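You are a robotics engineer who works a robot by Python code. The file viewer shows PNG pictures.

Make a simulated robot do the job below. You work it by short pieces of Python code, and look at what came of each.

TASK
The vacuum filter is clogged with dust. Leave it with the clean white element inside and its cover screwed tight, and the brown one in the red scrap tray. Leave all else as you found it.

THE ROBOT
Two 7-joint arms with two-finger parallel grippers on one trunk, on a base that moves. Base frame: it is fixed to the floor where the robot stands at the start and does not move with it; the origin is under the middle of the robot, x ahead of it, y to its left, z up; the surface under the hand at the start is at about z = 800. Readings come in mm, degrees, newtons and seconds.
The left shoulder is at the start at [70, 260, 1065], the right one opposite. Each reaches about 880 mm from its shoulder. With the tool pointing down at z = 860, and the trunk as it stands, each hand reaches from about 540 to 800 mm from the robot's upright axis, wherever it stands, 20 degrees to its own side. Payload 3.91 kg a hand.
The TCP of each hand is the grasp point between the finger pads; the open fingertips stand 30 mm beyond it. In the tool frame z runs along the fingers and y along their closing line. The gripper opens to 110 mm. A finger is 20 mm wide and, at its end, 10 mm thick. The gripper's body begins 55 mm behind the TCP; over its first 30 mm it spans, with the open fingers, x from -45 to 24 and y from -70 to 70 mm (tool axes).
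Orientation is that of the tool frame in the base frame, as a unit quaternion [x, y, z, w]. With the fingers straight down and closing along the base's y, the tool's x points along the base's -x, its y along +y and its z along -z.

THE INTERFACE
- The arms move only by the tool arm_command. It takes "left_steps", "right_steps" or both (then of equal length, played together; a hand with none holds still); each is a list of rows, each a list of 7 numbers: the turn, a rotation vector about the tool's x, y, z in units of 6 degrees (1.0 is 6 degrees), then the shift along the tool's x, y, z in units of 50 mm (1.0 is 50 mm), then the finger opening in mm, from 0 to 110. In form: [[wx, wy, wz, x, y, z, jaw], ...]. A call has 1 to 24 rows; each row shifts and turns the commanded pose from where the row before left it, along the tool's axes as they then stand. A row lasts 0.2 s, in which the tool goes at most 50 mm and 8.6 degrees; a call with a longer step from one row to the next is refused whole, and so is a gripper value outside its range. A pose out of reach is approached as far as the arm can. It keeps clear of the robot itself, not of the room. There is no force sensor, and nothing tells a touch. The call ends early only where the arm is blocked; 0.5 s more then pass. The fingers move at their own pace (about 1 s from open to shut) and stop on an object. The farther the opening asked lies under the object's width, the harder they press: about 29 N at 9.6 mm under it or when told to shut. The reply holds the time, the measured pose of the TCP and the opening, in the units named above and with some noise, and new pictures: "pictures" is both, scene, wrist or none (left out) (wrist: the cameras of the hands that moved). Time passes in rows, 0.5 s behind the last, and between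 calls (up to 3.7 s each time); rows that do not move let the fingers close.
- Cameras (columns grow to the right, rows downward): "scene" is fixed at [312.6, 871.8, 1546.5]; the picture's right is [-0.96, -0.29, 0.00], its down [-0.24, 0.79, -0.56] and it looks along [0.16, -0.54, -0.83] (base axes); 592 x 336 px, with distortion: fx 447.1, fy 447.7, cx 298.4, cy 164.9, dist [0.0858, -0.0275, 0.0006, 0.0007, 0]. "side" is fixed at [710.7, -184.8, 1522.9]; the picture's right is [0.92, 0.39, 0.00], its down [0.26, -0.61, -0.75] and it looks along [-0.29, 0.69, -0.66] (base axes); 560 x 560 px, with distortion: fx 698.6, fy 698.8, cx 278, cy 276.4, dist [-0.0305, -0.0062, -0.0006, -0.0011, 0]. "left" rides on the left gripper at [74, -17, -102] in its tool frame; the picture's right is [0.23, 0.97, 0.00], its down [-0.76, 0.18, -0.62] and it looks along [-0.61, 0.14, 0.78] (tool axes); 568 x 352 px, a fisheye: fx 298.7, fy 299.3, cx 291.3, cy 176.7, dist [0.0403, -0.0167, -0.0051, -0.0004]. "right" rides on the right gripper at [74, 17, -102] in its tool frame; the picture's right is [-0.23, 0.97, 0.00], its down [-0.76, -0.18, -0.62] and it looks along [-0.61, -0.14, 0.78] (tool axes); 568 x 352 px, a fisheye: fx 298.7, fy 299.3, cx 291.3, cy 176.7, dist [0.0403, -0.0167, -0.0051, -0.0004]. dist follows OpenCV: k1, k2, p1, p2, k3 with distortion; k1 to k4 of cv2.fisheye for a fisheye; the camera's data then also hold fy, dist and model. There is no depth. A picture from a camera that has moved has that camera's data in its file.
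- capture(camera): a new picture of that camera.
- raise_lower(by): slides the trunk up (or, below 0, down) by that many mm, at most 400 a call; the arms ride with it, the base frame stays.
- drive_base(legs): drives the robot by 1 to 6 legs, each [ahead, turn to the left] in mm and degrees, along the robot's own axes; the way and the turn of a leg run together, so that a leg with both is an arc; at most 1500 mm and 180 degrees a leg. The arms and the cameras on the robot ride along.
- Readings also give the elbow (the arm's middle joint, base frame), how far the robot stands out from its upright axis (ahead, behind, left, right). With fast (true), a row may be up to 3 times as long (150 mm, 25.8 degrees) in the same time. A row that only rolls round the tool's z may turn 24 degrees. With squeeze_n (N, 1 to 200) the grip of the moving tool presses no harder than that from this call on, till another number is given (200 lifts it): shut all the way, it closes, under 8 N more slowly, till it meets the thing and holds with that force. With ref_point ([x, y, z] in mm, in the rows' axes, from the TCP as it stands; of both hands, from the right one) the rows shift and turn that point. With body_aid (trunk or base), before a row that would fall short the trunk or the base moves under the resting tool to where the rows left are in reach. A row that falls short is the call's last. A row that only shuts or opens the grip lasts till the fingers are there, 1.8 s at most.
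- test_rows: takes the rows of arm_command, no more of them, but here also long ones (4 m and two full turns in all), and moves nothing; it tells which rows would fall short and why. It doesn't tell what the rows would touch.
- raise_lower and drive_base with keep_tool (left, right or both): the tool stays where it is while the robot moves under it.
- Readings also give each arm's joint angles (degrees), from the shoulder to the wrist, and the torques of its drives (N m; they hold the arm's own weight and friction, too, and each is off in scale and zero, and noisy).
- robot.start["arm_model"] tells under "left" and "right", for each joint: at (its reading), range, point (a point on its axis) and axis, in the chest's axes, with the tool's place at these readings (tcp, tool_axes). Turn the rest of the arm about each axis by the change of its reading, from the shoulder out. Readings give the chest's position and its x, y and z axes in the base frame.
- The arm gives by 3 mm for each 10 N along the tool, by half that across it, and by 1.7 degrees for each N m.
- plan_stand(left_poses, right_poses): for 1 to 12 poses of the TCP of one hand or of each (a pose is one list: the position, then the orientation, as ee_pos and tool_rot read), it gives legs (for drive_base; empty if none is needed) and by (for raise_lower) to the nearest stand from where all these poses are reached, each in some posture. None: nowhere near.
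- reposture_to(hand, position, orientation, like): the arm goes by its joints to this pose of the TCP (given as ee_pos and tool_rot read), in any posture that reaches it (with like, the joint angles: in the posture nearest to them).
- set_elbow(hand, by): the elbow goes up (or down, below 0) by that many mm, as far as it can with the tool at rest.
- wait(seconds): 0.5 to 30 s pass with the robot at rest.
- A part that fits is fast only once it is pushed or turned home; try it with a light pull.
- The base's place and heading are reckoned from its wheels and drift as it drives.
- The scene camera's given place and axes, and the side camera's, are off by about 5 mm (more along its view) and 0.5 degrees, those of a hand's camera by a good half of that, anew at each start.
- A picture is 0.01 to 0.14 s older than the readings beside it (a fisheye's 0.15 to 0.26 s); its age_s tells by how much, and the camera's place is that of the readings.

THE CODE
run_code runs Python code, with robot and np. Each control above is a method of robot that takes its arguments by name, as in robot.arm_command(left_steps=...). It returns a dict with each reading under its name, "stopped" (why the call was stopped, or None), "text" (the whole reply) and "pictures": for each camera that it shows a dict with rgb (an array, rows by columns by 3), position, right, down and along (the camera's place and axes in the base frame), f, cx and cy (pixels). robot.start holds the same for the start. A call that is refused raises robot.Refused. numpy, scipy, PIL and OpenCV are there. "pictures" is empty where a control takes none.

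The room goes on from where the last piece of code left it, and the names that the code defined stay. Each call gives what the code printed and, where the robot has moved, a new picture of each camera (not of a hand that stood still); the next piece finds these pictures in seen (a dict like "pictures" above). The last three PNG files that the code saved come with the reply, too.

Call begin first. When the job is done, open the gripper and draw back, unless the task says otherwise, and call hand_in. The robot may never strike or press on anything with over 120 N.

Request:
begin()

```text
The code runs in /workdir/runs/start0.
t: 0.0
left_ee_pos: [393.4, 448.0, 1066.9]
left_tool_rot: [0.001, 1.0, -0.001, 0.002]
left_grip_width: 110.0
left_joint angles: [-7.9, 140.6, 14.8, 114.0, -66.1, 45.3, 134.7]
left_joint torques: [9.87, 12.14, 5.16, -4.7, 0.12, 0.05, 0.2]
left_elbow: [139.4, 493.2, 1355.6]
right_ee_pos: [456.6, 25.8, 1096.8]
right_tool_rot: [0.0, 1.0, 0.0, 0.0]
right_grip_width: 110.1
right_joint angles: [147.6, -7.0, -119.9, 86.5, -53.6, 59.1, -172.2]
right_joint torques: [16.22, 9.5, 4.51, -6.55, -0.01, 0.05, 0.12]
right_elbow: [281.4, -185.0, 1368.7]
trunk travel left (down, up): [-575.0, 365.0]
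robot x, y, heading: [-0.8, -3.5, 0.1]
stands out: [503.0, 284.0, 576.0, 323.0]
chest position: [-0.0, 0.2, 1066.3]
chest axes: [[1.0, 0.0, -0.0001], [0.0, 1.0, -0.0002], [0.0001, 0.0002, 1.0]]
at 0 s; pictures: scene, right, left, side
```

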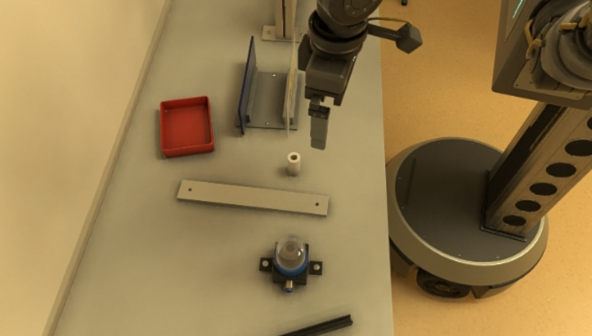

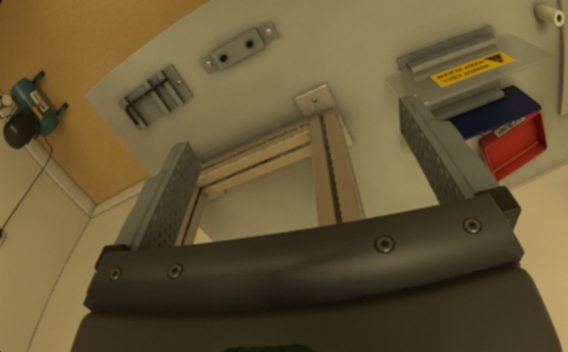

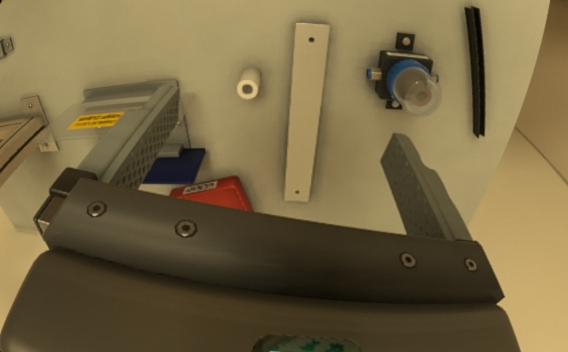

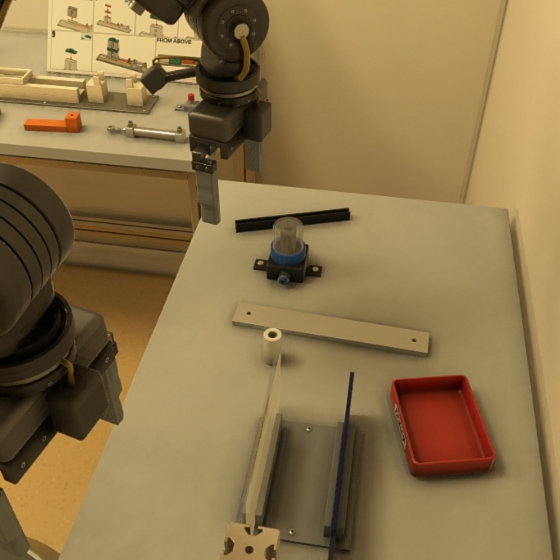

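```python
import cv2, json
from PIL import Image
from scipy.spatial.transform import Rotation as Rot
S=robot.start
print(S.keys())
for k,v in S['pictures'].items():
    print(k,{a:(b if a!='rgb' else b.shape) for a,b in v.items()})
print(S['arm_model'])
def crop(p,x0,y0,x1,y1,s,name):
    im=p['rgb'] if isinstance(p,dict) else p
    c=cv2.resize(np.ascontiguousarray(im[y0:y1,x0:x1]),None,fx=s,fy=s,interpolation=cv2.INTER_CUBIC)
    Image.fromarray(c).save(name)
P=S['pictures']
crop(P['side'],220,180,360,380,5,'a.png')
crop(P['scene'],230,130,350,320,5,'b.png')
crop(P['left'],220,0,500,160,4,'c.png')
```

```text
dict_keys(['stopped', 'text', 't', 'left_ee_pos', 'left_tool_rot', 'left_grip_width', 'left_joint angles', 'left_joint torques', 'left_elbow', 'right_ee_pos', 'right_tool_rot', 'right_grip_width', 'right_joint angles', 'right_joint torques', 'right_elbow', 'trunk travel left (down, up)', 'robot x, y, heading', 'stands out', 'chest position', 'chest axes', 'pictures', 'arm_model'])
scene {'position': array([ 312.6,  871.8, 1546.5]), 'right': array([-0.9573, -0.2892,  0.    ]), 'down': array([-0.2387,  0.7901, -0.5646]), 'along': array([ 0.1633, -0.5405, -0.8253]), 'f': 447.1, 'cx': 298.4, 'cy': 164.9, 'fy': 447.7, 'dist': array([ 0.0858, -0.0275,  0.0006,  0.0007,  0.    ]), 'model': 'radial', 'age_s': 0.114, 'rgb': (336, 592, 3)}
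right {'position': array([ 382.2,   41.8, 1198.9]), 'right': array([0.2267, 0.974 , 0.0014]), 'down': array([ 0.7617, -0.1782,  0.6229]), 'along': array([ 0.607 , -0.1402, -0.7823]), 'f': 298.7, 'cx': 291.3, 'cy': 176.7, 'fy': 299.3, 'dist': array([ 0.0403, -0.0167, -0.0051, -0.0004]), 'model': 'fisheye', 'age_s': 0.233, 'rgb': (352, 568, 3)}
left {'position': array([ 320.1,  431.5, 1169.3]), 'right': array([-2.258e-01,  9.741e-01,  5.000e-04]), 'down': array([0.7626, 0.1764, 0.6225]), 'along': array([ 0.6063,  0.1409, -0.7826]), 'f': 298.7, 'cx': 291.3, 'cy': 176.7, 'fy': 299.3, 'dist': array([ 0.0403, -0.0167, -0.0051, -0.0004]), 'model': 'fisheye', 'age_s': 0.158, 'rgb': (352, 568, 3)}
side {'position': array([ 710.7, -184.8, 1522.9]), 'right': array([0.9218, 0.3877, 0.    ]), 'down': array([ 0.2575, -0.6121, -0.7477]), 'along': array([-0.2899,  0.6892, -0.6641]), 'f': 698.6, 'cx': 278.0, 'cy': 276.4, 'fy': 698.8, 'dist': array([-0.0305, -0.0062, -0.0006, -0.0011,  0.    ]), 'model': 'radial', 'age_s': 0.058, 'rgb': (560, 560, 3)}
{'left': {'at': [-7.87, 140.62, 14.78, 113.96, -66.05, 45.32, 134.71], 'range': [[-66.0, 170.0], [-23.0, 147.0], [-147.0, 147.0], [2.0, 144.0], [-84.0, 84.0], [-115.0, 115.0], [-172.0, 172.0]], 'point': [[69.9, 187.6, 0.1], [69.9, 259.9, 0.1], [81.9, 331.9, 87.1], [140.3, 493.8, 290.8], [353.4, 407.7, 246.6], [392.2, 446.9, 192.1], [392.2, 446.9, 137.1]], 'axis': [[0.0, -1.0, -0.0002], [0.9906, 0.0, -0.1368], [-0.1057, -0.6343, -0.7658], [0.1688, 0.7475, -0.6424], [-0.4946, -0.4995, -0.7112], [-0.7106, 0.7036, 0.0001], [-0.0002, -0.0002, 1.0]], 'slides': [False, False, False, False, False, False, False], 'tcp': [392.3, 446.9, 2.1], 'tool_axes': [[-1.0, 0.0, -0.0002], [0.0, 1.0, 0.0002], [0.0002, 0.0002, -1.0]]}, 'right': {'at': [147.61, -6.99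, -119.92, 86.55, -53.55, 59.09, -172.22], 'range': [[-66.0, 170.0], [-23.0, 147.0], [-147.0, 147.0], [2.0, 144.0], [-84.0, 84.0], [-115.0, 115.0], [-172.0, 172.0]], 'point': [[69.9, -188.0, 0.0], [69.9, -260.4, 0.0], [130.2, -246.6, 95.2], [282.3, -187.7, 306.2], [390.0, 15.5, 262.0], [455.9, 24.5, 222.2], [455.9, 24.5, 167.2]], 'axis': [[0.0, -1.0, -0.0002], [0.8445, 0.0001, -0.5356], [0.5316, 0.1216, 0.8382], [-0.7645, 0.495, 0.413], [0.5087, 0.0695, 0.8581], [-0.1356, 0.9908, 0.0001], [0.0003, 0.0001, -1.0]], 'slides': [False, False, False, False, False, False, False], 'tcp': [456.0, 24.5, 32.2], 'tool_axes': [[-1.0, -0.0001, -0.0003], [-0.0001, 1.0, 0.0001], [0.0003, 0.0001, -1.0]]}}
at 0 s; pictures: a.png, b.png, c.png
```

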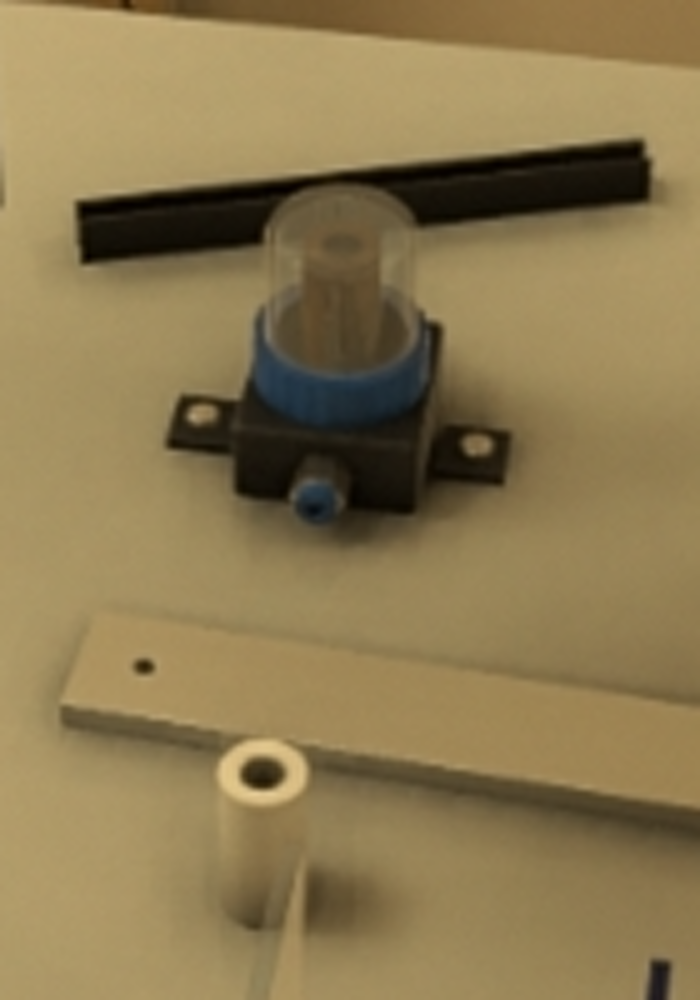

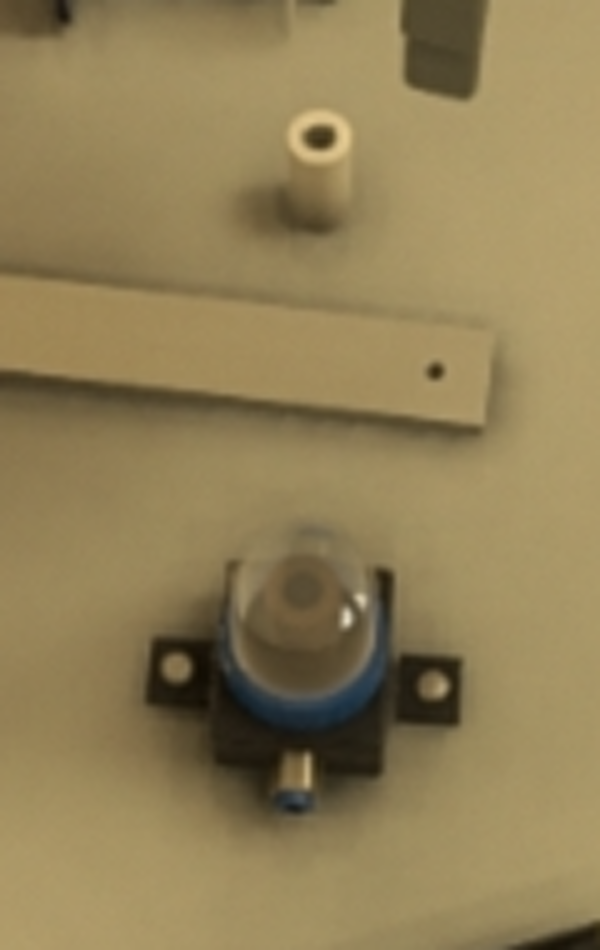

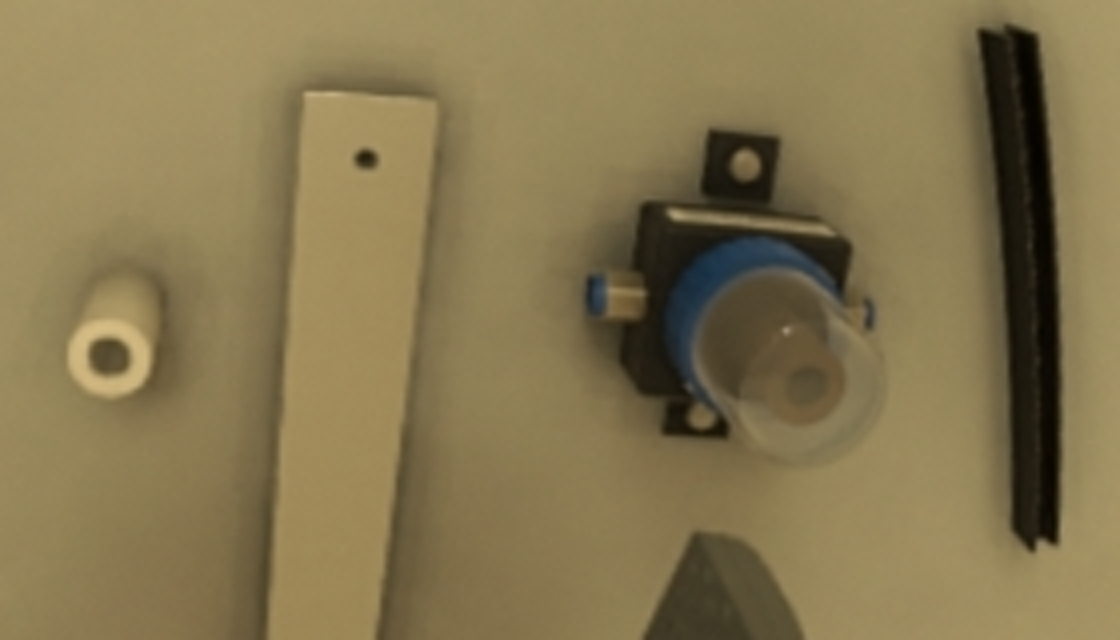

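```python
def Kof(p): return np.array([[p['f'],0,p['cx']],[0,p['fy'],p['cy']],[0,0,1.]])
def Rof(p): return np.array([p['right'],p['down'],p['along']],float).T
def ray(p,u,v):
    pt=np.array([[[u,v]]],float)
    if p['model']=='fisheye': n=cv2.fisheye.undistortPoints(pt,Kof(p),np.array(p['dist'],float))[0,0]
    else: n=cv2.undistortPoints(pt,Kof(p),np.array(p['dist'],float))[0,0]
    d=Rof(p)@np.array([n[0],n[1],1.]); return np.array(p['position'],float),d/np.linalg.norm(d)
def proj(p,X):
    X=np.atleast_2d(np.array(X,float)); c=(X-p['position'])@Rof(p)
    if p['model']=='fisheye': r=cv2.fisheye.projectPoints(c.reshape(-1,1,3),np.zeros(3),np.zeros(3),Kof(p),np.array(p['dist'],float))[0]
    else: r=cv2.projectPoints(c.reshape(-1,1,3),np.zeros(3),np.zeros(3),Kof(p),np.array(p['dist'],float))[0]
    return r.reshape(-1,2)
def tri(obs):
    A=np.zeros((3,3));b=np.zeros(3);rs=[]
    for p,u,v in obs:
        o,d=ray(p,u,v);M=np.eye(3)-np.outer(d,d);A+=M;b+=M@o;rs.append((o,M))
    X=np.linalg.solve(A,b)
    return X.round(1),[round(float(np.linalg.norm(M@(X-o))),1) for o,M in rs]
def onz(p,u,v,z):
    o,d=ray(p,u,v);return (o+d*(z-o[2])/d[2]).round(1)
def un(x0,y0,s,u,v): return (x0+(u+.5)/s-.5,y0+(v+.5)/s-.5)
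sd=lambda u,v:(P['side'],*un(220,180,5,u,v))
sc=lambda u,v:(P['scene'],*un(230,130,5,u,v))
lf=lambda u,v:(P['left'],*un(220,0,4,u,v))
print('white top',tri([sd(263,772),sc(319,136),lf(109,357)]))
print('brown top',tri([sd(341,244),sc(301,586),lf(806,383)]))
print('screw near',tri([sd(202,413),sc(433,686),lf(745,164)]))
print('screw far',tri([sd(477,444),sc(176,667),lf(701,415)]))
print('hole',tri([sd(144,666),sc(434,371),lf(366,158)]))
print('cover top',tri([sd(341,235),sc(303,580),lf(812,394)]))
for u,v in [(392,378),(468,375),(494,458),(411,463)]: print(onz(P['side'],u,v,830))
for u,v in [(160,101),(209,96),(214,146),(163,152)]: print(onz(P['scene'],u,v,830))
```

```text
white top (array([457.8, 406.2, 852.2]), [4.1, 7.1, 6.1])
brown top (array([404.9, 591.9, 881. ]), [5.0, 6.7, 4.2])
screw near (array([362. , 582.7, 807.3]), [5.0, 5.9, 3.9])
screw far (array([447.9, 602.1, 807.4]), [5.3, 7.1, 3.9])
hole (array([393.9, 467.7, 811.8]), [4.4, 6.3, 5.3])
cover top (array([405. , 591.7, 885.4]), [5.4, 5.9, 4.2])
[619.6 409.8 830. ]
[709.2 452.6 830. ]
[762.6 338.9 830. ]
[675.  295.4 830. ]
[784.5 330.1 830. ]
[691.2 286.1 830. ]
[628.7 407.6 830. ]
[718.2 450.1 830. ]
at 0 s; pictures: none, as the robot has not moved
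```

```python
def Rdown(yaw):  # yaw in deg, CCW from above, 0 = start orientation
    return Rot.from_euler('z',yaw,degrees=True)*Rot.from_quat([0,1,0,0])
def yawof(R):
    y=R.as_matrix()[:,1]; return np.degrees(np.arctan2(-y[0],y[1]))
last=S
def pose(r=None,h='left'):
    r=r or last
    return np.array(r[h+'_ee_pos'],float),Rot.from_quat(r[h+'_tool_rot'])
def avgpose(n=4,h='left'):
    global last
    ps=[];qs=[]
    for i in range(n):
        last=robot.wait(seconds=0.5);p,R=pose(last,h);ps.append(p);qs.append(R.as_quat())
    return np.mean(ps,0),Rot.from_quat(qs).mean(),np.std(ps,0)
for i in range(5):
    r=robot.wait(seconds=0.5);print(r['left_ee_pos'],r['left_tool_rot'],r['left_joint angles'],r['left_joint torques'],r['robot x, y, heading'],r['chest position'])
c=robot.capture(camera='left');print(c.keys());print({k:v for k,v in c['pictures']['left'].items() if k!='rgb'})
print(c['text'])
```

```text
[393.4, 448.0, 1066.9] [0.001, 1.0, -0.001, 0.002] [-7.9, 140.6, 14.8, 114.0, -66.1, 45.3, 134.7] [10.16, 12.41, 5.15, -4.62, 0.15, 0.02, 0.25] [-0.8, -3.5, 0.1] [-0.0, 0.3, 1066.3]
[393.4, 448.0, 1066.9] [0.001, 1.0, -0.001, 0.002] [-7.9, 140.6, 14.8, 114.0, -66.1, 45.3, 134.7] [10.14, 12.27, 4.87, -4.28, 0.15, 0.11, 0.17] [-0.8, -3.5, 0.1] [-0.0, 0.3, 1066.3]
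[393.4, 448.0, 1066.9] [0.001, 1.0, -0.001, 0.002] [-7.9, 140.6, 14.8, 114.0, -66.1, 45.3, 134.7] [9.78, 12.58, 4.9, -4.5, 0.08, 0.05, 0.18] [-0.8, -3.5, 0.1] [-0.0, 0.3, 1066.3]
[393.4, 448.0, 1066.9] [0.001, 1.0, -0.001, 0.002] [-7.9, 140.6, 14.8, 114.0, -66.1, 45.3, 134.7] [9.91, 12.14, 5.21, -4.67, 0.13, 0.04, 0.15] [-0.8, -3.5, 0.1] [-0.0, 0.2, 1066.3]
[393.4, 448.0, 1066.9] [0.001, 1.0, -0.001, 0.002] [-7.9, 140.6, 14.8, 114.0, -66.1, 45.3, 134.7] [9.86, 12.33, 5.09, -4.36, 0.18, 0.06, 0.19] [-0.8, -3.5, 0.1] [-0.0, 0.3, 1066.3]
dict_keys(['stopped', 'text', 'taken', 'pictures'])
{'position': array([ 320.1,  431.5, 1169.3]), 'right': array([-2.258e-01,  9.741e-01,  5.000e-04]), 'down': array([0.7626, 0.1764, 0.6225]), 'along': array([ 0.6063,  0.1409, -0.7827]), 'f': 298.7, 'cx': 291.3, 'cy': 176.7, 'fy': 299.3, 'dist': array([ 0.0403, -0.0167, -0.0051, -0.0004]), 'model': 'fisheye', 'age_s': 0.183}
taken
at 3 s; pictures: scene, side
```

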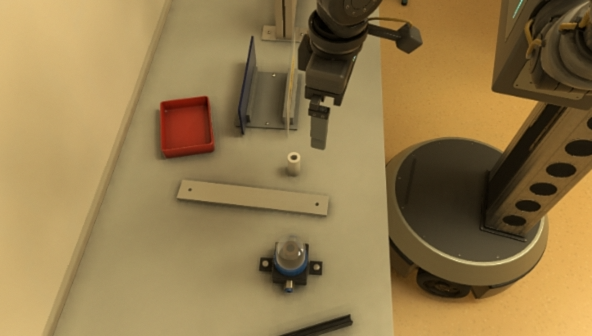

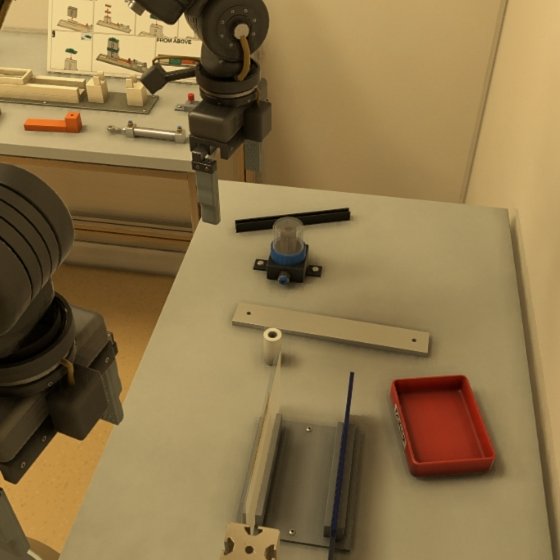

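```python
last=r
jaw=110.
def mkrows(p0,R0,p1,R1,j,step=30.,ang=8.,rollang=15.,n=None):
    p1=np.array(p1,float)
    rv=(R0.inv()*R1).as_rotvec(degrees=True)
    if n is None:
        n=int(max(1,np.ceil(np.linalg.norm(p1-p0)/step-1e-6),np.ceil(np.linalg.norm(rv)/ang-1e-6)))
    rows=[];R=R0;dR=Rot.from_rotvec(rv/n,degrees=True)
    for i in range(n):
        t=R.inv().apply((p1-p0)/n)
        rows.append([*(rv/n/6),*(t/50),j]);R=R*dR
    return [[float(x) for x in r] for r in rows]
def show(r=None):
    r=r or last
    p,R=pose(r);z=R.as_matrix()[:,2]
    print('t',r['t'],'p',p,'yaw %.1f'%yawof(R),'tilt',np.degrees(z[:2]).round(2),'w',r['left_grip_width'],'J',r['left_joint angles'],'tq',r['left_joint torques'],'stop',r['stopped'])
def send(rows,**kw):
    global last
    for i in range(0,len(rows),24):
        last=robot.arm_command(left_steps=rows[i:i+24],**kw)
        if last['stopped']: print('STOPPED',last['text']);break
    return last
def go(p,yaw=None,R=None,j=None,step=30.,ang=8.,quiet=False,**kw):
    global jaw
    p0,R0=pose()
    if R is None: R=R0 if yaw is None else Rdown(yaw)
    if j is not None: jaw=j
    send(mkrows(p0,R0,p,R,jaw,step,ang),**kw)
    if not quiet: show()
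    return last
views=[]
def snap(cam='left',store=True):
    c=robot.capture(camera=cam)['pictures'][cam]
    c=dict(c);c['tcp']=pose()
    if store and cam=='left': views.append(c)
    return c
def snapavg(cam='left',n=4,store=True):
    global last
    cs=[robot.capture(camera=cam)['pictures'][cam] for i in range(n)]
    c=dict(cs[-1]);c['rgb']=np.mean([x['rgb'].astype(float) for x in cs],0).round().astype(np.uint8);c['tcp']=pose()
    if store and cam=='left': views.append(c)
    return c
v=snapavg()
print(robot.test_rows(left_steps=mkrows(*pose(),[420,592,1000],Rdown(0),110))['text'])
go([420,592,1000],0)
last=robot.wait(seconds=0.5);show()
v=snapavg()
crop(v,0,0,568,352,2.5,'a.png')
```

```text
every row is in reach
t 4.4 p [ 417.9  591.6 1000.4] yaw -0.0 tilt [-0.23  0.23] w 110.0 J [-17.0, 132.7, 2.0, 93.3, -67.3, 39.2, 108.8] tq [12.45, 16.96, 5.48, -3.82, 0.04, -0.07, 0.21] stop None
t 4.9 p [ 418.   591.8 1000.3] yaw -0.0 tilt [-0.23  0.23] w 110.0 J [-17.0, 132.7, 2.1, 93.3, -67.3, 39.1, 108.8] tq [12.32, 16.57, 5.7, -4.31, 0.06, -0.01, 0.23] stop None
at 5 s; pictures: scene, left, side, a.png
```

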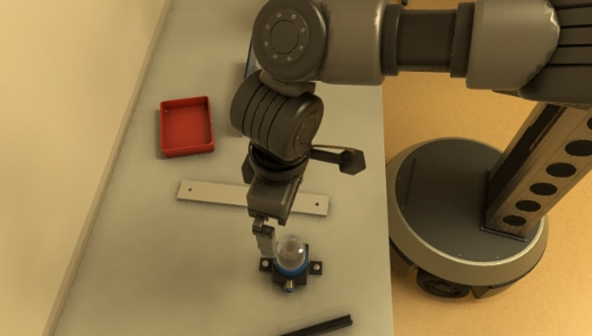

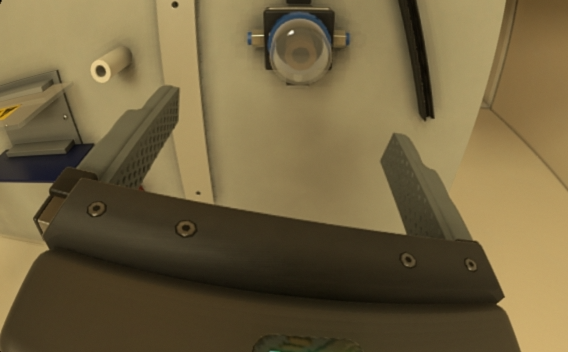

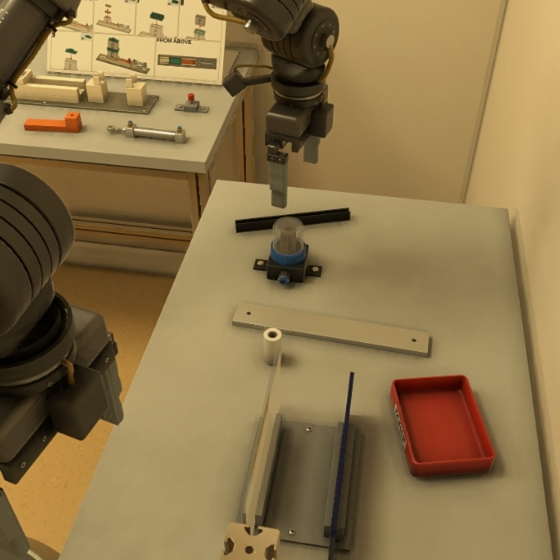

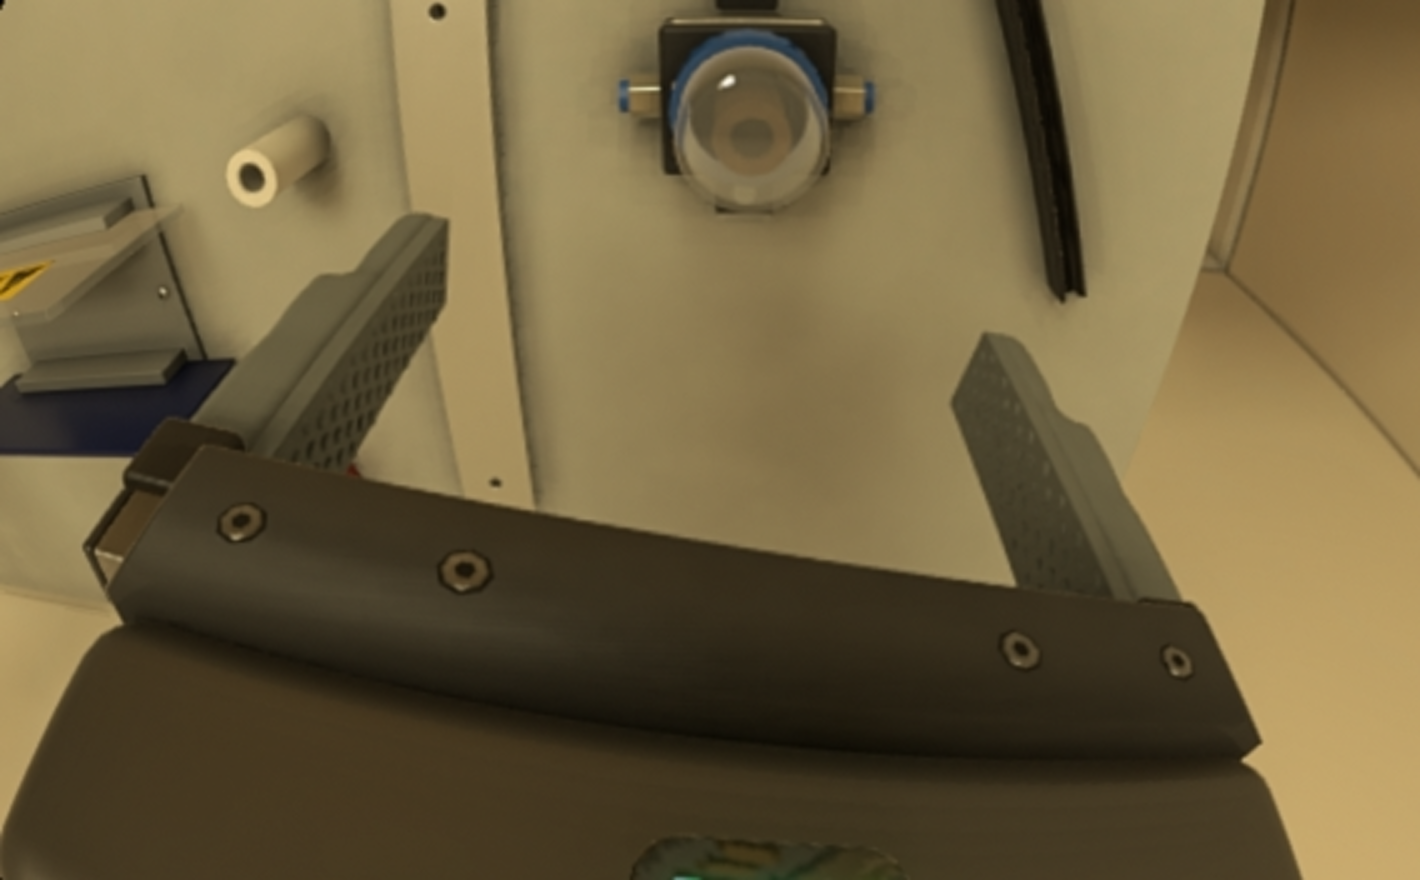

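```python
go([405,592,970],0)
snapavg()
for yw in [50,0,-60,-120,-180,-240]:
    p0,R0=pose()
    d=yw-(cur if 'cur' in dir() else 0);cur=yw
    n=int(np.ceil(abs(d)/15))
    if n==0: continue
    send([[0,0,-d/n/6,0,0,0,110.]]*n+[[0,0,0,0,0,0,110.]]*2);show()
    if yw!=0: snapavg()
ims=[v['rgb'][:200] for v in views[2:]]
Image.fromarray(np.vstack([np.hstack(ims[i:i+2]) for i in (0,2,4)])).save('a.png')
```

```text
t 5.7 p [404.3 592.3 970.6] yaw -0.1 tilt [-0.11 -0.23] w 110.0 J [-15.6, 128.6, 1.1, 97.9, -66.3, 34.4, 111.1] tq [11.64, 17.87, 5.79, -3.56, 0.13, 0.13, 0.2] stop None
t 7.1 p [404.4 592.  970.3] yaw 50.4 tilt [-0.01 -0.26] w 110.0 J [-16.0, 126.3, 4.9, 97.3, -70.6, 32.8, 160.4] tq [11.42, 17.72, 6.3, -3.76, 0.16, 0.06, 0.1] stop None
t 8.7 p [404.4 592.6 968.4] yaw 0.1 tilt [ 0.23 -0.11] w 110.0 J [-15.0, 129.5, -0.7, 98.7, -64.0, 34.6, 112.2] tq [10.83, 16.72, 6.0, -3.9, 0.24, -0.07, 0.18] stop None
t 10.1 p [406.4 591.1 969.6] yaw -60.1 tilt [-0.17 -0.3 ] w 110.0 J [-15.6, 135.3, -8.8, 99.4, -52.9, 38.4, 55.5] tq [12.2, 16.2, 4.49, -4.31, 0.02, -0.09, 0.25] stop None
t 11.4 p [405.2 591.4 970.1] yaw -120.1 tilt [-0.18 -0.37] w 110.0 J [-15.5, 135.9, -9.7, 99.8, -51.5, 38.5, -4.0] tq [11.98, 16.8, 4.73, -4.31, 0.23, -0.05, 0.2] stop None
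t 12.7 p [406.  590.8 968.9] yaw 179.9 tilt [ 0.11 -0.11] w 110.0 J [-15.4, 135.2, -8.8, 99.9, -52.7, 37.7, -64.3] tq [10.77, 17.46, 4.74, -4.43, 0.28, 0.09, 0.17] stop None
t 14.2 p [406.9 591.7 969.7] yaw 120.0 tilt [-0.06 -0.1 ] w 110.0 J [-15.6, 136.7, -10.7, 100.0, -49.9, 38.7, -123.3] tq [11.11, 16.34, 4.99, -4.48, 0.03, 0.12, 0.21] stop None
at 14 s; pictures: scene, left, side, a.png
```

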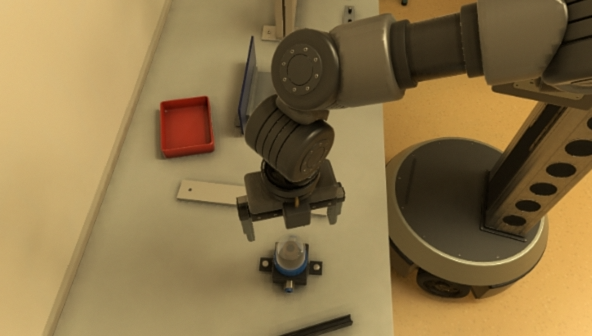

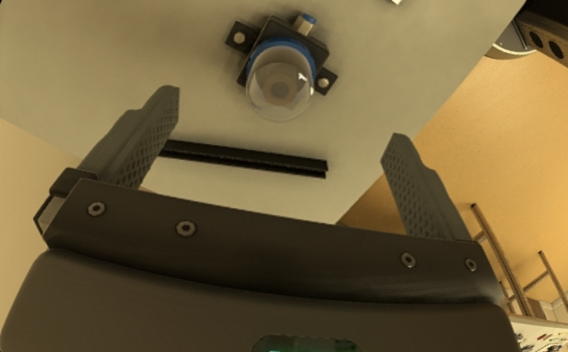

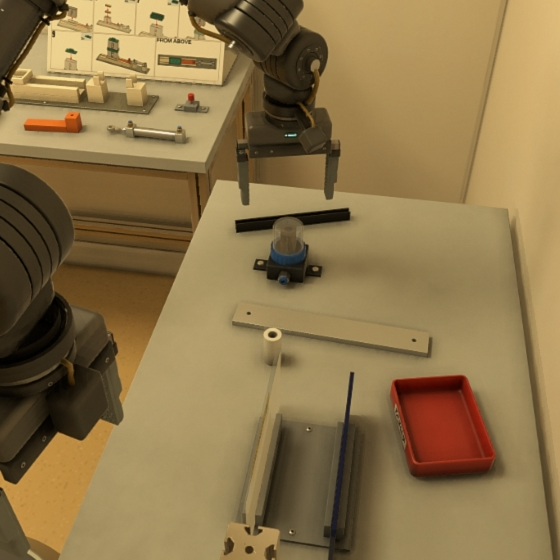

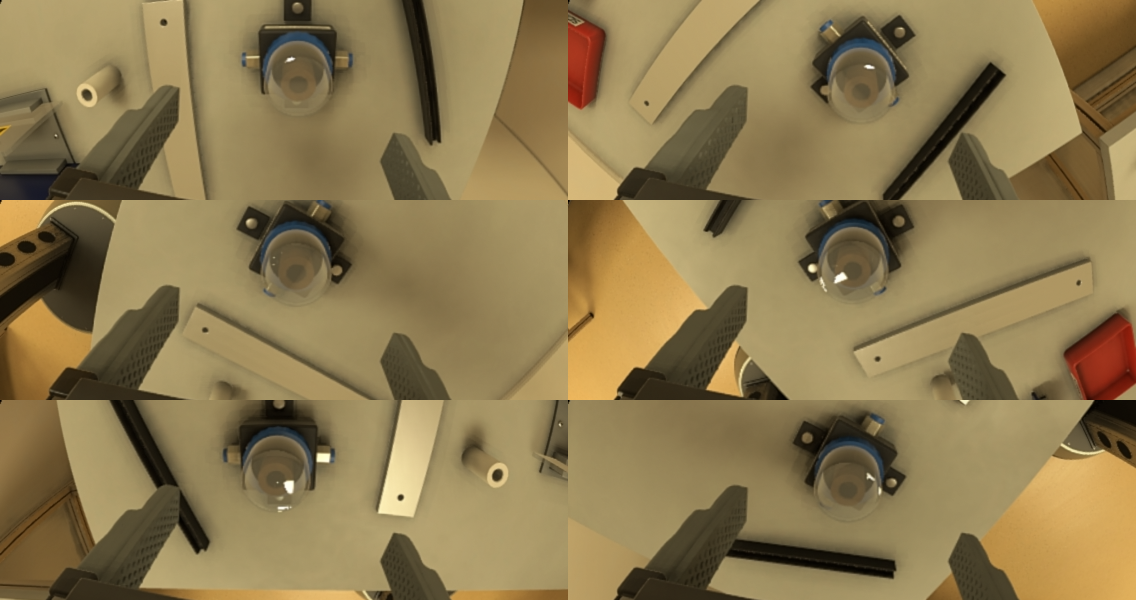

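```python
feat0={'A':[362,582.7,807],'B':[448,602,807],'H1':[394,467.7,810],'W':[457.8,406.2,852],'C':[405,592,881]}
feat0['H2']=onz(views[0],297,192,808)
print(feat0['H2'])
tiles=[]
for i,v in enumerate(views):
    row=[]
    for k,X in feat0.items():
        u,w=proj(v,X)[0];u0,w0=int(round(u))-16,int(round(w))-16
        im=cv2.copyMakeBorder(v['rgb'],300,300,300,300,cv2.BORDER_CONSTANT)
        t=im[w0+300:w0+332,u0+300:u0+332]
        if t.shape[:2]!=(32,32): t=np.zeros((32,32,3),np.uint8)
        t=cv2.resize(t,None,fx=5,fy=5,interpolation=cv2.INTER_CUBIC)
        cv2.putText(t,f'{i}{k} {u0},{w0}',(2,12),0,0.45,(255,255,255),1)
        row.append(t)
    tiles.append(np.hstack(row))
Image.fromarray(np.vstack(tiles)).save('a.png')
```

```text
[628.5 512.6 808. ]
at 14 s; pictures: a.png
```

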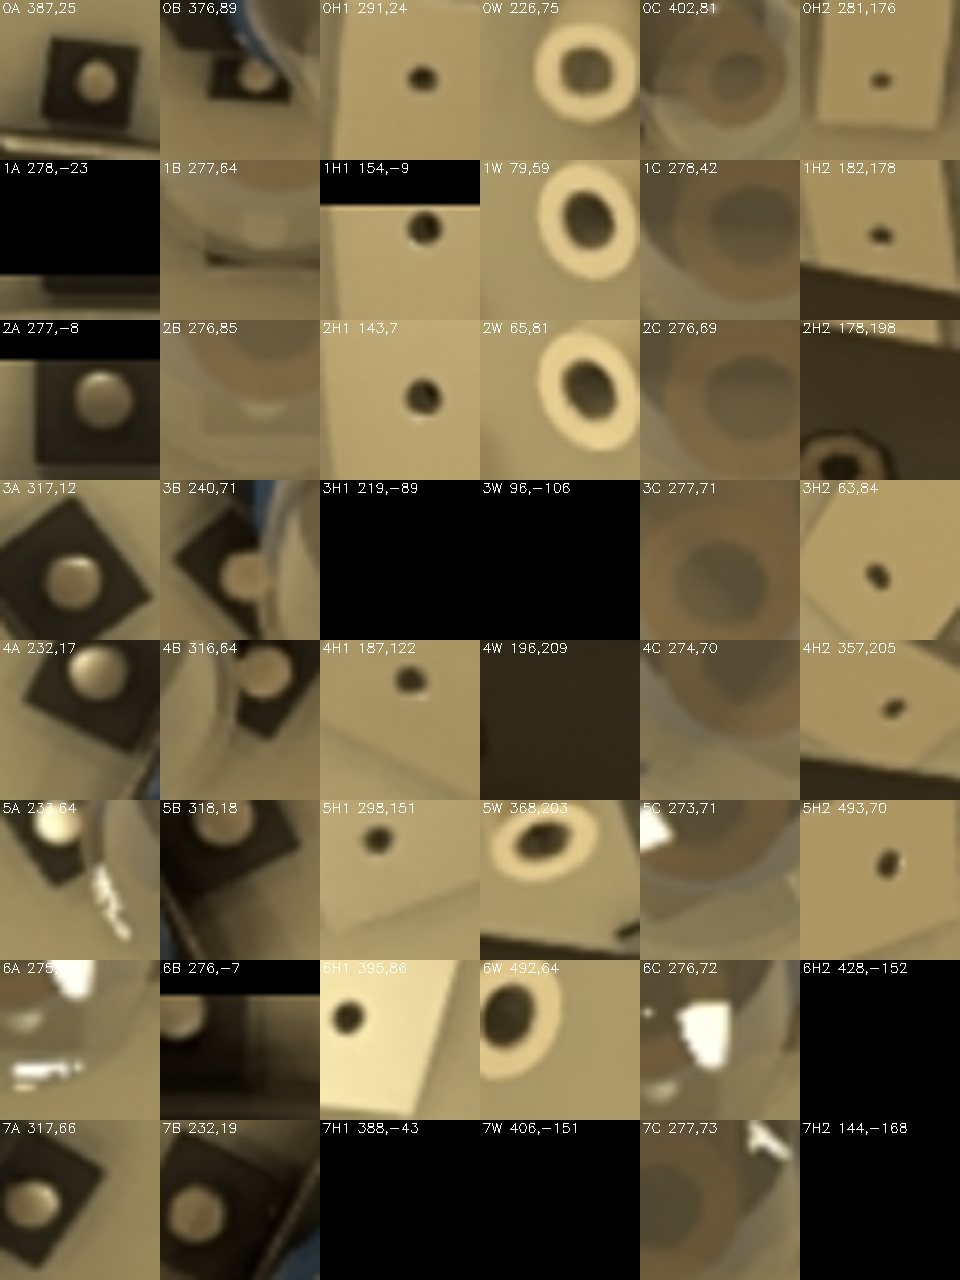

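```python
from scipy.optimize import least_squares
keys=list(feat0)
clicks={(0,'A'):(96,80),(0,'H1'):(422,78),(0,'W'):(586,72),(0,'C'):(736,76),(0,'H2'):(880,80),
(1,'H1'):(425,228),(1,'W'):(588,220),(1,'C'):(754,226),(1,'H2'):(881,235),
(2,'A'):(103,399),(2,'H1'):(423,397),(2,'W'):(590,390),(2,'C'):(752,397),
(3,'A'):(73,582),(3,'B'):(246,577),(3,'C'):(721,585),(3,'H2'):(877,576),
(4,'A'):(97,672),(4,'B'):(264,672),(4,'H1'):(410,680),(4,'H2'):(894,708),(4,'C'):(745,663),
(5,'B'):(223,819),(5,'H1'):(377,839),(5,'W'):(544,842),(5,'H2'):(888,864),(5,'A'):(58,818),
(6,'H1'):(348,1017),(6,'W'):(509,1016),(6,'B'):(175,1014),
(7,'A'):(32,1204),(7,'B'):(195,1213),(7,'C'):(661,1205)}
obs=[]
for (i,k),(a,b) in clicks.items():
    u,w=proj(views[i],feat0[k])[0];u0,w0=int(round(u))-16,int(round(w))-16
    obs.append((i,k,*un(u0,w0,5,a-160*keys.index(k),b-160*i)))
def corr(v,m,dp=None):
    # m: camera-frame correction rotvec(deg), shift(mm)
    c=dict(v);R=Rof(v);U,_,Vt=np.linalg.svd(R);R=U@Vt
    pos=np.array(v['position'])+R@m[3:6];R=R@Rot.from_rotvec(m[:3],degrees=True).as_matrix()
    if dp is not None:
        Q=Rot.from_rotvec(dp[:3],degrees=True).as_matrix();t=v['tcp'][0] if 'tcp' in v else pos
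        pos=t+Q@(pos-t)+dp[3:6];R=Q@R
    c['position']=pos;c['right'],c['down'],c['along']=R.T
    return c
def BA(obs,feat0,nv,sp=0.7,sr=0.15):
    keys=list(feat0);nk=len(keys)
    def f(x):
        m=x[:6];X=x[6:6+3*nk].reshape(-1,3);D=x[6+3*nk:].reshape(-1,6)
        cs=[corr(views[i],m,D[i]) for i in range(nv)]
        r=[(proj(cs[i],X[keys.index(k)])[0]-[u,w])/(0.8 if k=='C' else 0.3) for i,k,u,w in obs]
        return np.concatenate(r+[m[:3]/0.35,m[3:]/3,(D[:,:3]/sr).ravel(),(D[:,3:]/sp).ravel()])
    x0=np.concatenate([np.zeros(6),np.array([feat0[k] for k in keys],float).ravel(),np.zeros(6*nv)])
    s=least_squares(f,x0);x=s.x;sd_=np.sqrt(np.diag(np.linalg.inv(s.jac.T@s.jac)))
    print('mount',x[:6].round(2),sd_[:6].round(2),'cost',s.cost)
    F={}
    for j,k in enumerate(keys): F[k]=x[6+3*j:9+3*j];print(k,F[k].round(1),sd_[6+3*j:9+3*j].round(1))
    D=x[6+3*nk:].reshape(-1,6);print(D.round(2));print('rms px',np.sqrt(np.mean((s.fun[:2*len(obs)]*0.3)**2)))
    return x[:6],F,D
M,F,D=BA(obs,feat0,len(views))
print((F['A']+F['B'])/2)
AM=S['arm_model']['left']
def fk(r,J=None):
    J=r['left_joint angles'] if J is None else J
    T=np.eye(4)
    for j in range(7):
        a=np.array(AM['axis'][j]);p=np.array(AM['point'][j]);R=Rot.from_rotvec(a/np.linalg.norm(a)*(J[j]-AM['at'][j]),degrees=True).as_matrix()
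        E=np.eye(4);E[:3,:3]=R;E[:3,3]=p-R@p;T=T@E
    C=np.array(r['chest axes']).T
    return C@(T[:3,:3]@AM['tcp']+T[:3,3])+r['chest position'],Rot.from_matrix(C@T[:3,:3]@np.array(AM['tool_axes']).T)
print(fk(last)[0],fk(last)[1].as_matrix()[:,2],pose()[0],last['chest position'],last['robot x, y, heading'])
```

```text
mount [-0.46  0.   -0.17  3.22  0.35  0.35] [0.14 0.18 0.22 0.65 1.98 2.41] cost 23.52142613385361
A [362.5 590.3 802.8] [0.5 0.4 3.6]
B [449.1 610.2 803.7] [0.5 0.4 3.6]
H1 [394.3 475.3 808.2] [0.6 0.7 3.5]
W [457.9 414.1 849.2] [0.9 1.1 3.3]
C [405.3 599.9 877.3] [0.4 0.4 3.4]
H2 [630.5 516.4 810. ] [1.7 1.2 3.6]
[[-0.06 -0.04  0.13 -0.15 -0.22 -0.47]
 [ 0.03 -0.05  0.09  0.67  0.17  0.15]
 [ 0.06  0.06 -0.01 -0.51  0.4  -0.05]
 [-0.02 -0.01 -0.33 -0.23 -0.1   0.76]
 [-0.05 -0.04 -0.26  0.05 -0.52 -0.57]
 [ 0.02  0.11  0.31 -0.36  0.19 -0.04]
 [-0.05 -0.05  0.1   0.76 -0.33  0.16]
 [ 0.    0.03 -0.02 -0.24  0.41  0.06]]
rms px 0.17138418975620456
[405.82166669 600.24950396 803.27100452]
[405.43455514 591.55854852 971.58006447] [ 8.60996394e-05 -3.32635341e-03 -9.99994464e-01] [406.9 591.7 969.7] [-0.0, 0.5, 1066.4] [-0.8, -3.5, 0.1]
at 14 s; pictures: none, as the robot has not moved
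```

```python
def overlay(c,pts_list,box,s,name=None,cols=None):
    x0,y0,x1,y1=box
    im=cv2.resize(np.ascontiguousarray(c['rgb'][y0:y1,x0:x1]),None,fx=s,fy=s,interpolation=cv2.INTER_CUBIC)
    cols=cols or [(255,0,0),(0,255,0),(0,255,255),(255,0,255),(255,255,0),(255,255,255)]
    for n,pts in enumerate(pts_list):
        for u,w in proj(c,pts):
            cv2.circle(im,(int(round((u-x0+.5)*s-.5)),int(round((w-y0+.5)*s-.5))),1,cols[n%len(cols)],-1)
    if name: Image.fromarray(im).save(name)
    return im
def circ(x,y,z,r,n=40):
    a=np.linspace(0,2*np.pi,n,endpoint=False);return np.c_[x+r*np.cos(a),y+r*np.sin(a),np.full(n,z)]
v=corr(views[2],M);p,R=v['tcp']
fp=[p+R.apply([[x,y,z] for x in (-10,10) for z in (30,20,10,0,-10,-20,-30)]) for y in (-55,55)]
overlay(v,fp,(130,60,450,240),4,'a.png')
FX,FY=405.6,600.0
ims=[]
for i in (0,2,3,7):
    v=corr(views[i],M,D[i]);u,w=proj(v,[FX,FY,860])[0].astype(int);y0=max(0,w-60)
    ims.append(overlay(v,[circ(FX,FY,830,26),circ(FX,FY,845,26),circ(FX,FY,888,22),circ(FX,FY,877,11)],(u-60,y0,u+60,y0+120),5))
Image.fromarray(np.vstack([np.hstack(ims[:2]),np.hstack(ims[2:])])).save('b.png')
```

```text
at 14 s; pictures: a.png, b.png
```

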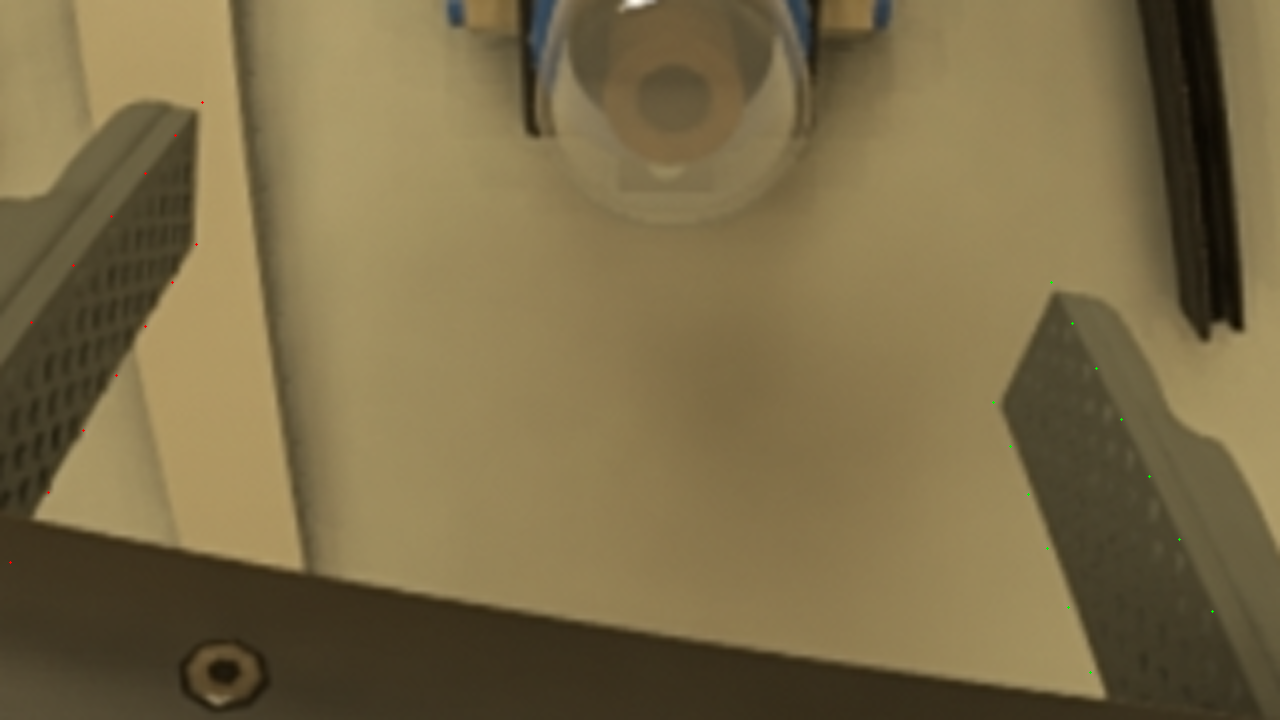

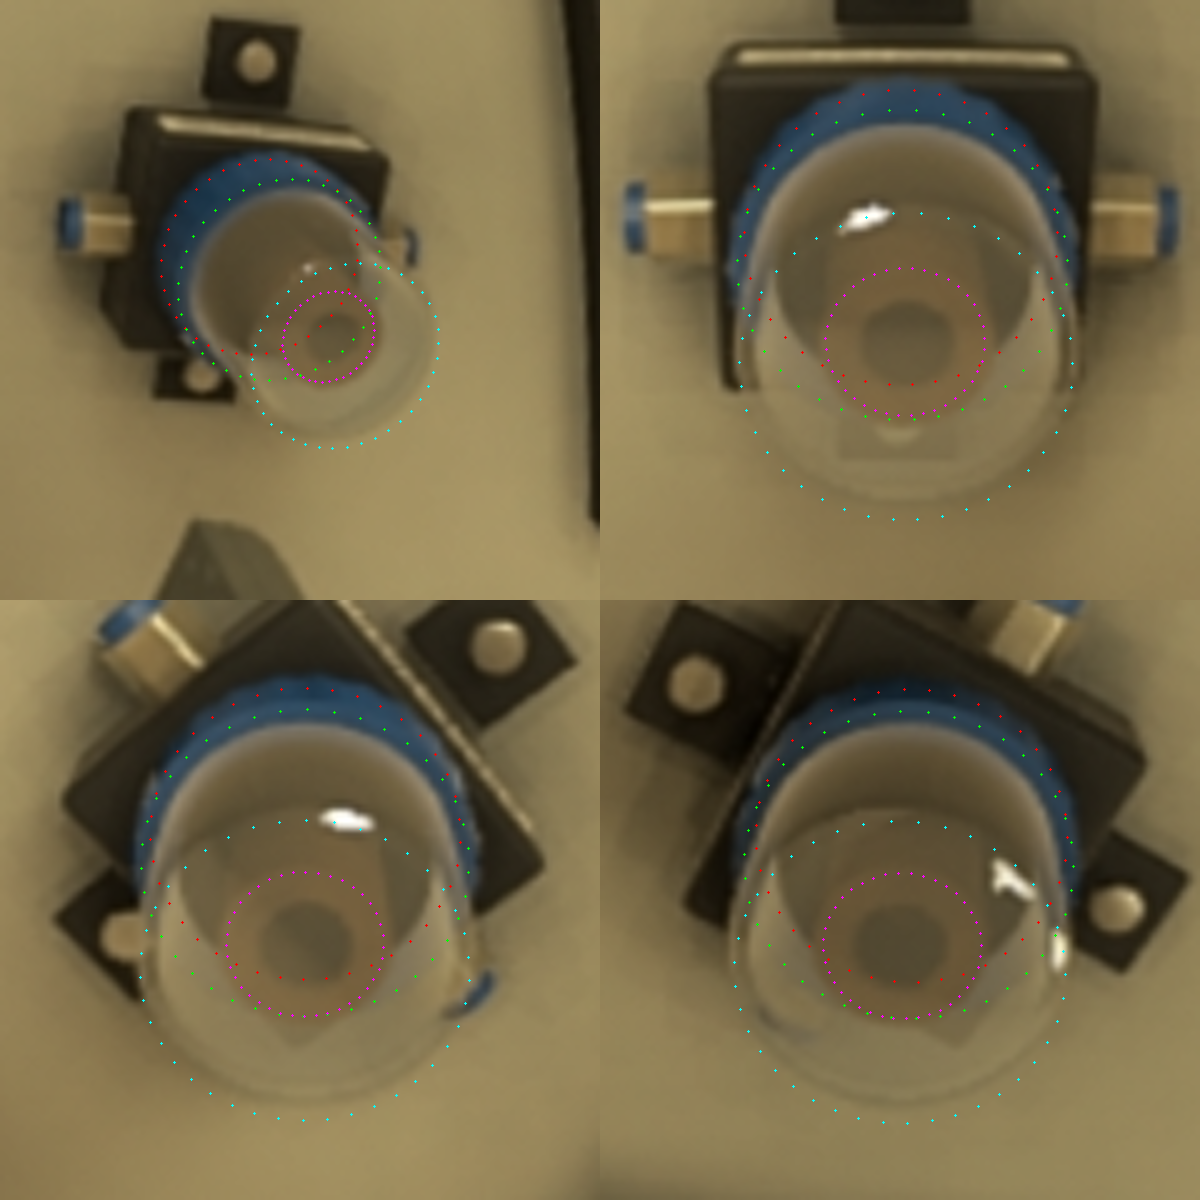

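```python
def fitfixed(p,o):
    def f(m):
        c=corr({k:v for k,v in p.items() if k!='tcp'},m)
        return np.concatenate([(proj(c,F[k])[0]-uv)/0.4 for k,uv in o.items()]+[m[:3]/0.5,m[3:]/[5,5,8]])
    s=least_squares(f,np.zeros(6));print(s.x.round(2),(s.fun[:-6]*.4).round(1));return s.x
MS=fitfixed(P['side'],{'W':sd(263,772)[1:],'C':sd(341,244)[1:],'A':sd(202,413)[1:],'B':sd(477,444)[1:],'H1':sd(144,666)[1:],'H2':(414.3,340.3)})
MC=fitfixed(P['scene'],{'W':sc(319,136)[1:],'C':sc(301,586)[1:],'A':sc(433,686)[1:],'B':sc(176,667)[1:],'H1':sc(434,371)[1:],'H2':(190,189.5)})
def side(n=6): return corr(snapavg('side',n),MS)
def scene(n=6): return corr(snapavg('scene',n),MC)
s0=side();c0=scene()
L=[circ(FX,FY,826,27),circ(FX,FY,842,27),circ(FX,FY,884,22),circ(FX,FY,877,11)]
a=overlay(s0,[],(248,205,328,295),8);b=overlay(s0,L,(248,205,328,295),8)
Image.fromarray(np.hstack([a,b])).save('a.png')
WX,WY=F['W'][:2]
overlay(s0,[circ(WX,WY,849,11),circ(WX,WY,799,11)],(240,315,310,385),10,'b.png')
```

```text
[-0.14  0.57 -0.34 -2.56 -6.54  8.11] [-0.2 -0.   0.4 -0.  -0.1  0.3  0.6  0.3 -0.5 -0.  -0.1 -0.6]
[-0.52  0.01 -0.16  2.61  4.54  5.53] [ 0.   0.2  0.3  0.2 -0.1 -0.2 -0.2 -0.1  0.  -0.1 -0.   0. ]
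at 14 s; pictures: a.png, b.png
```

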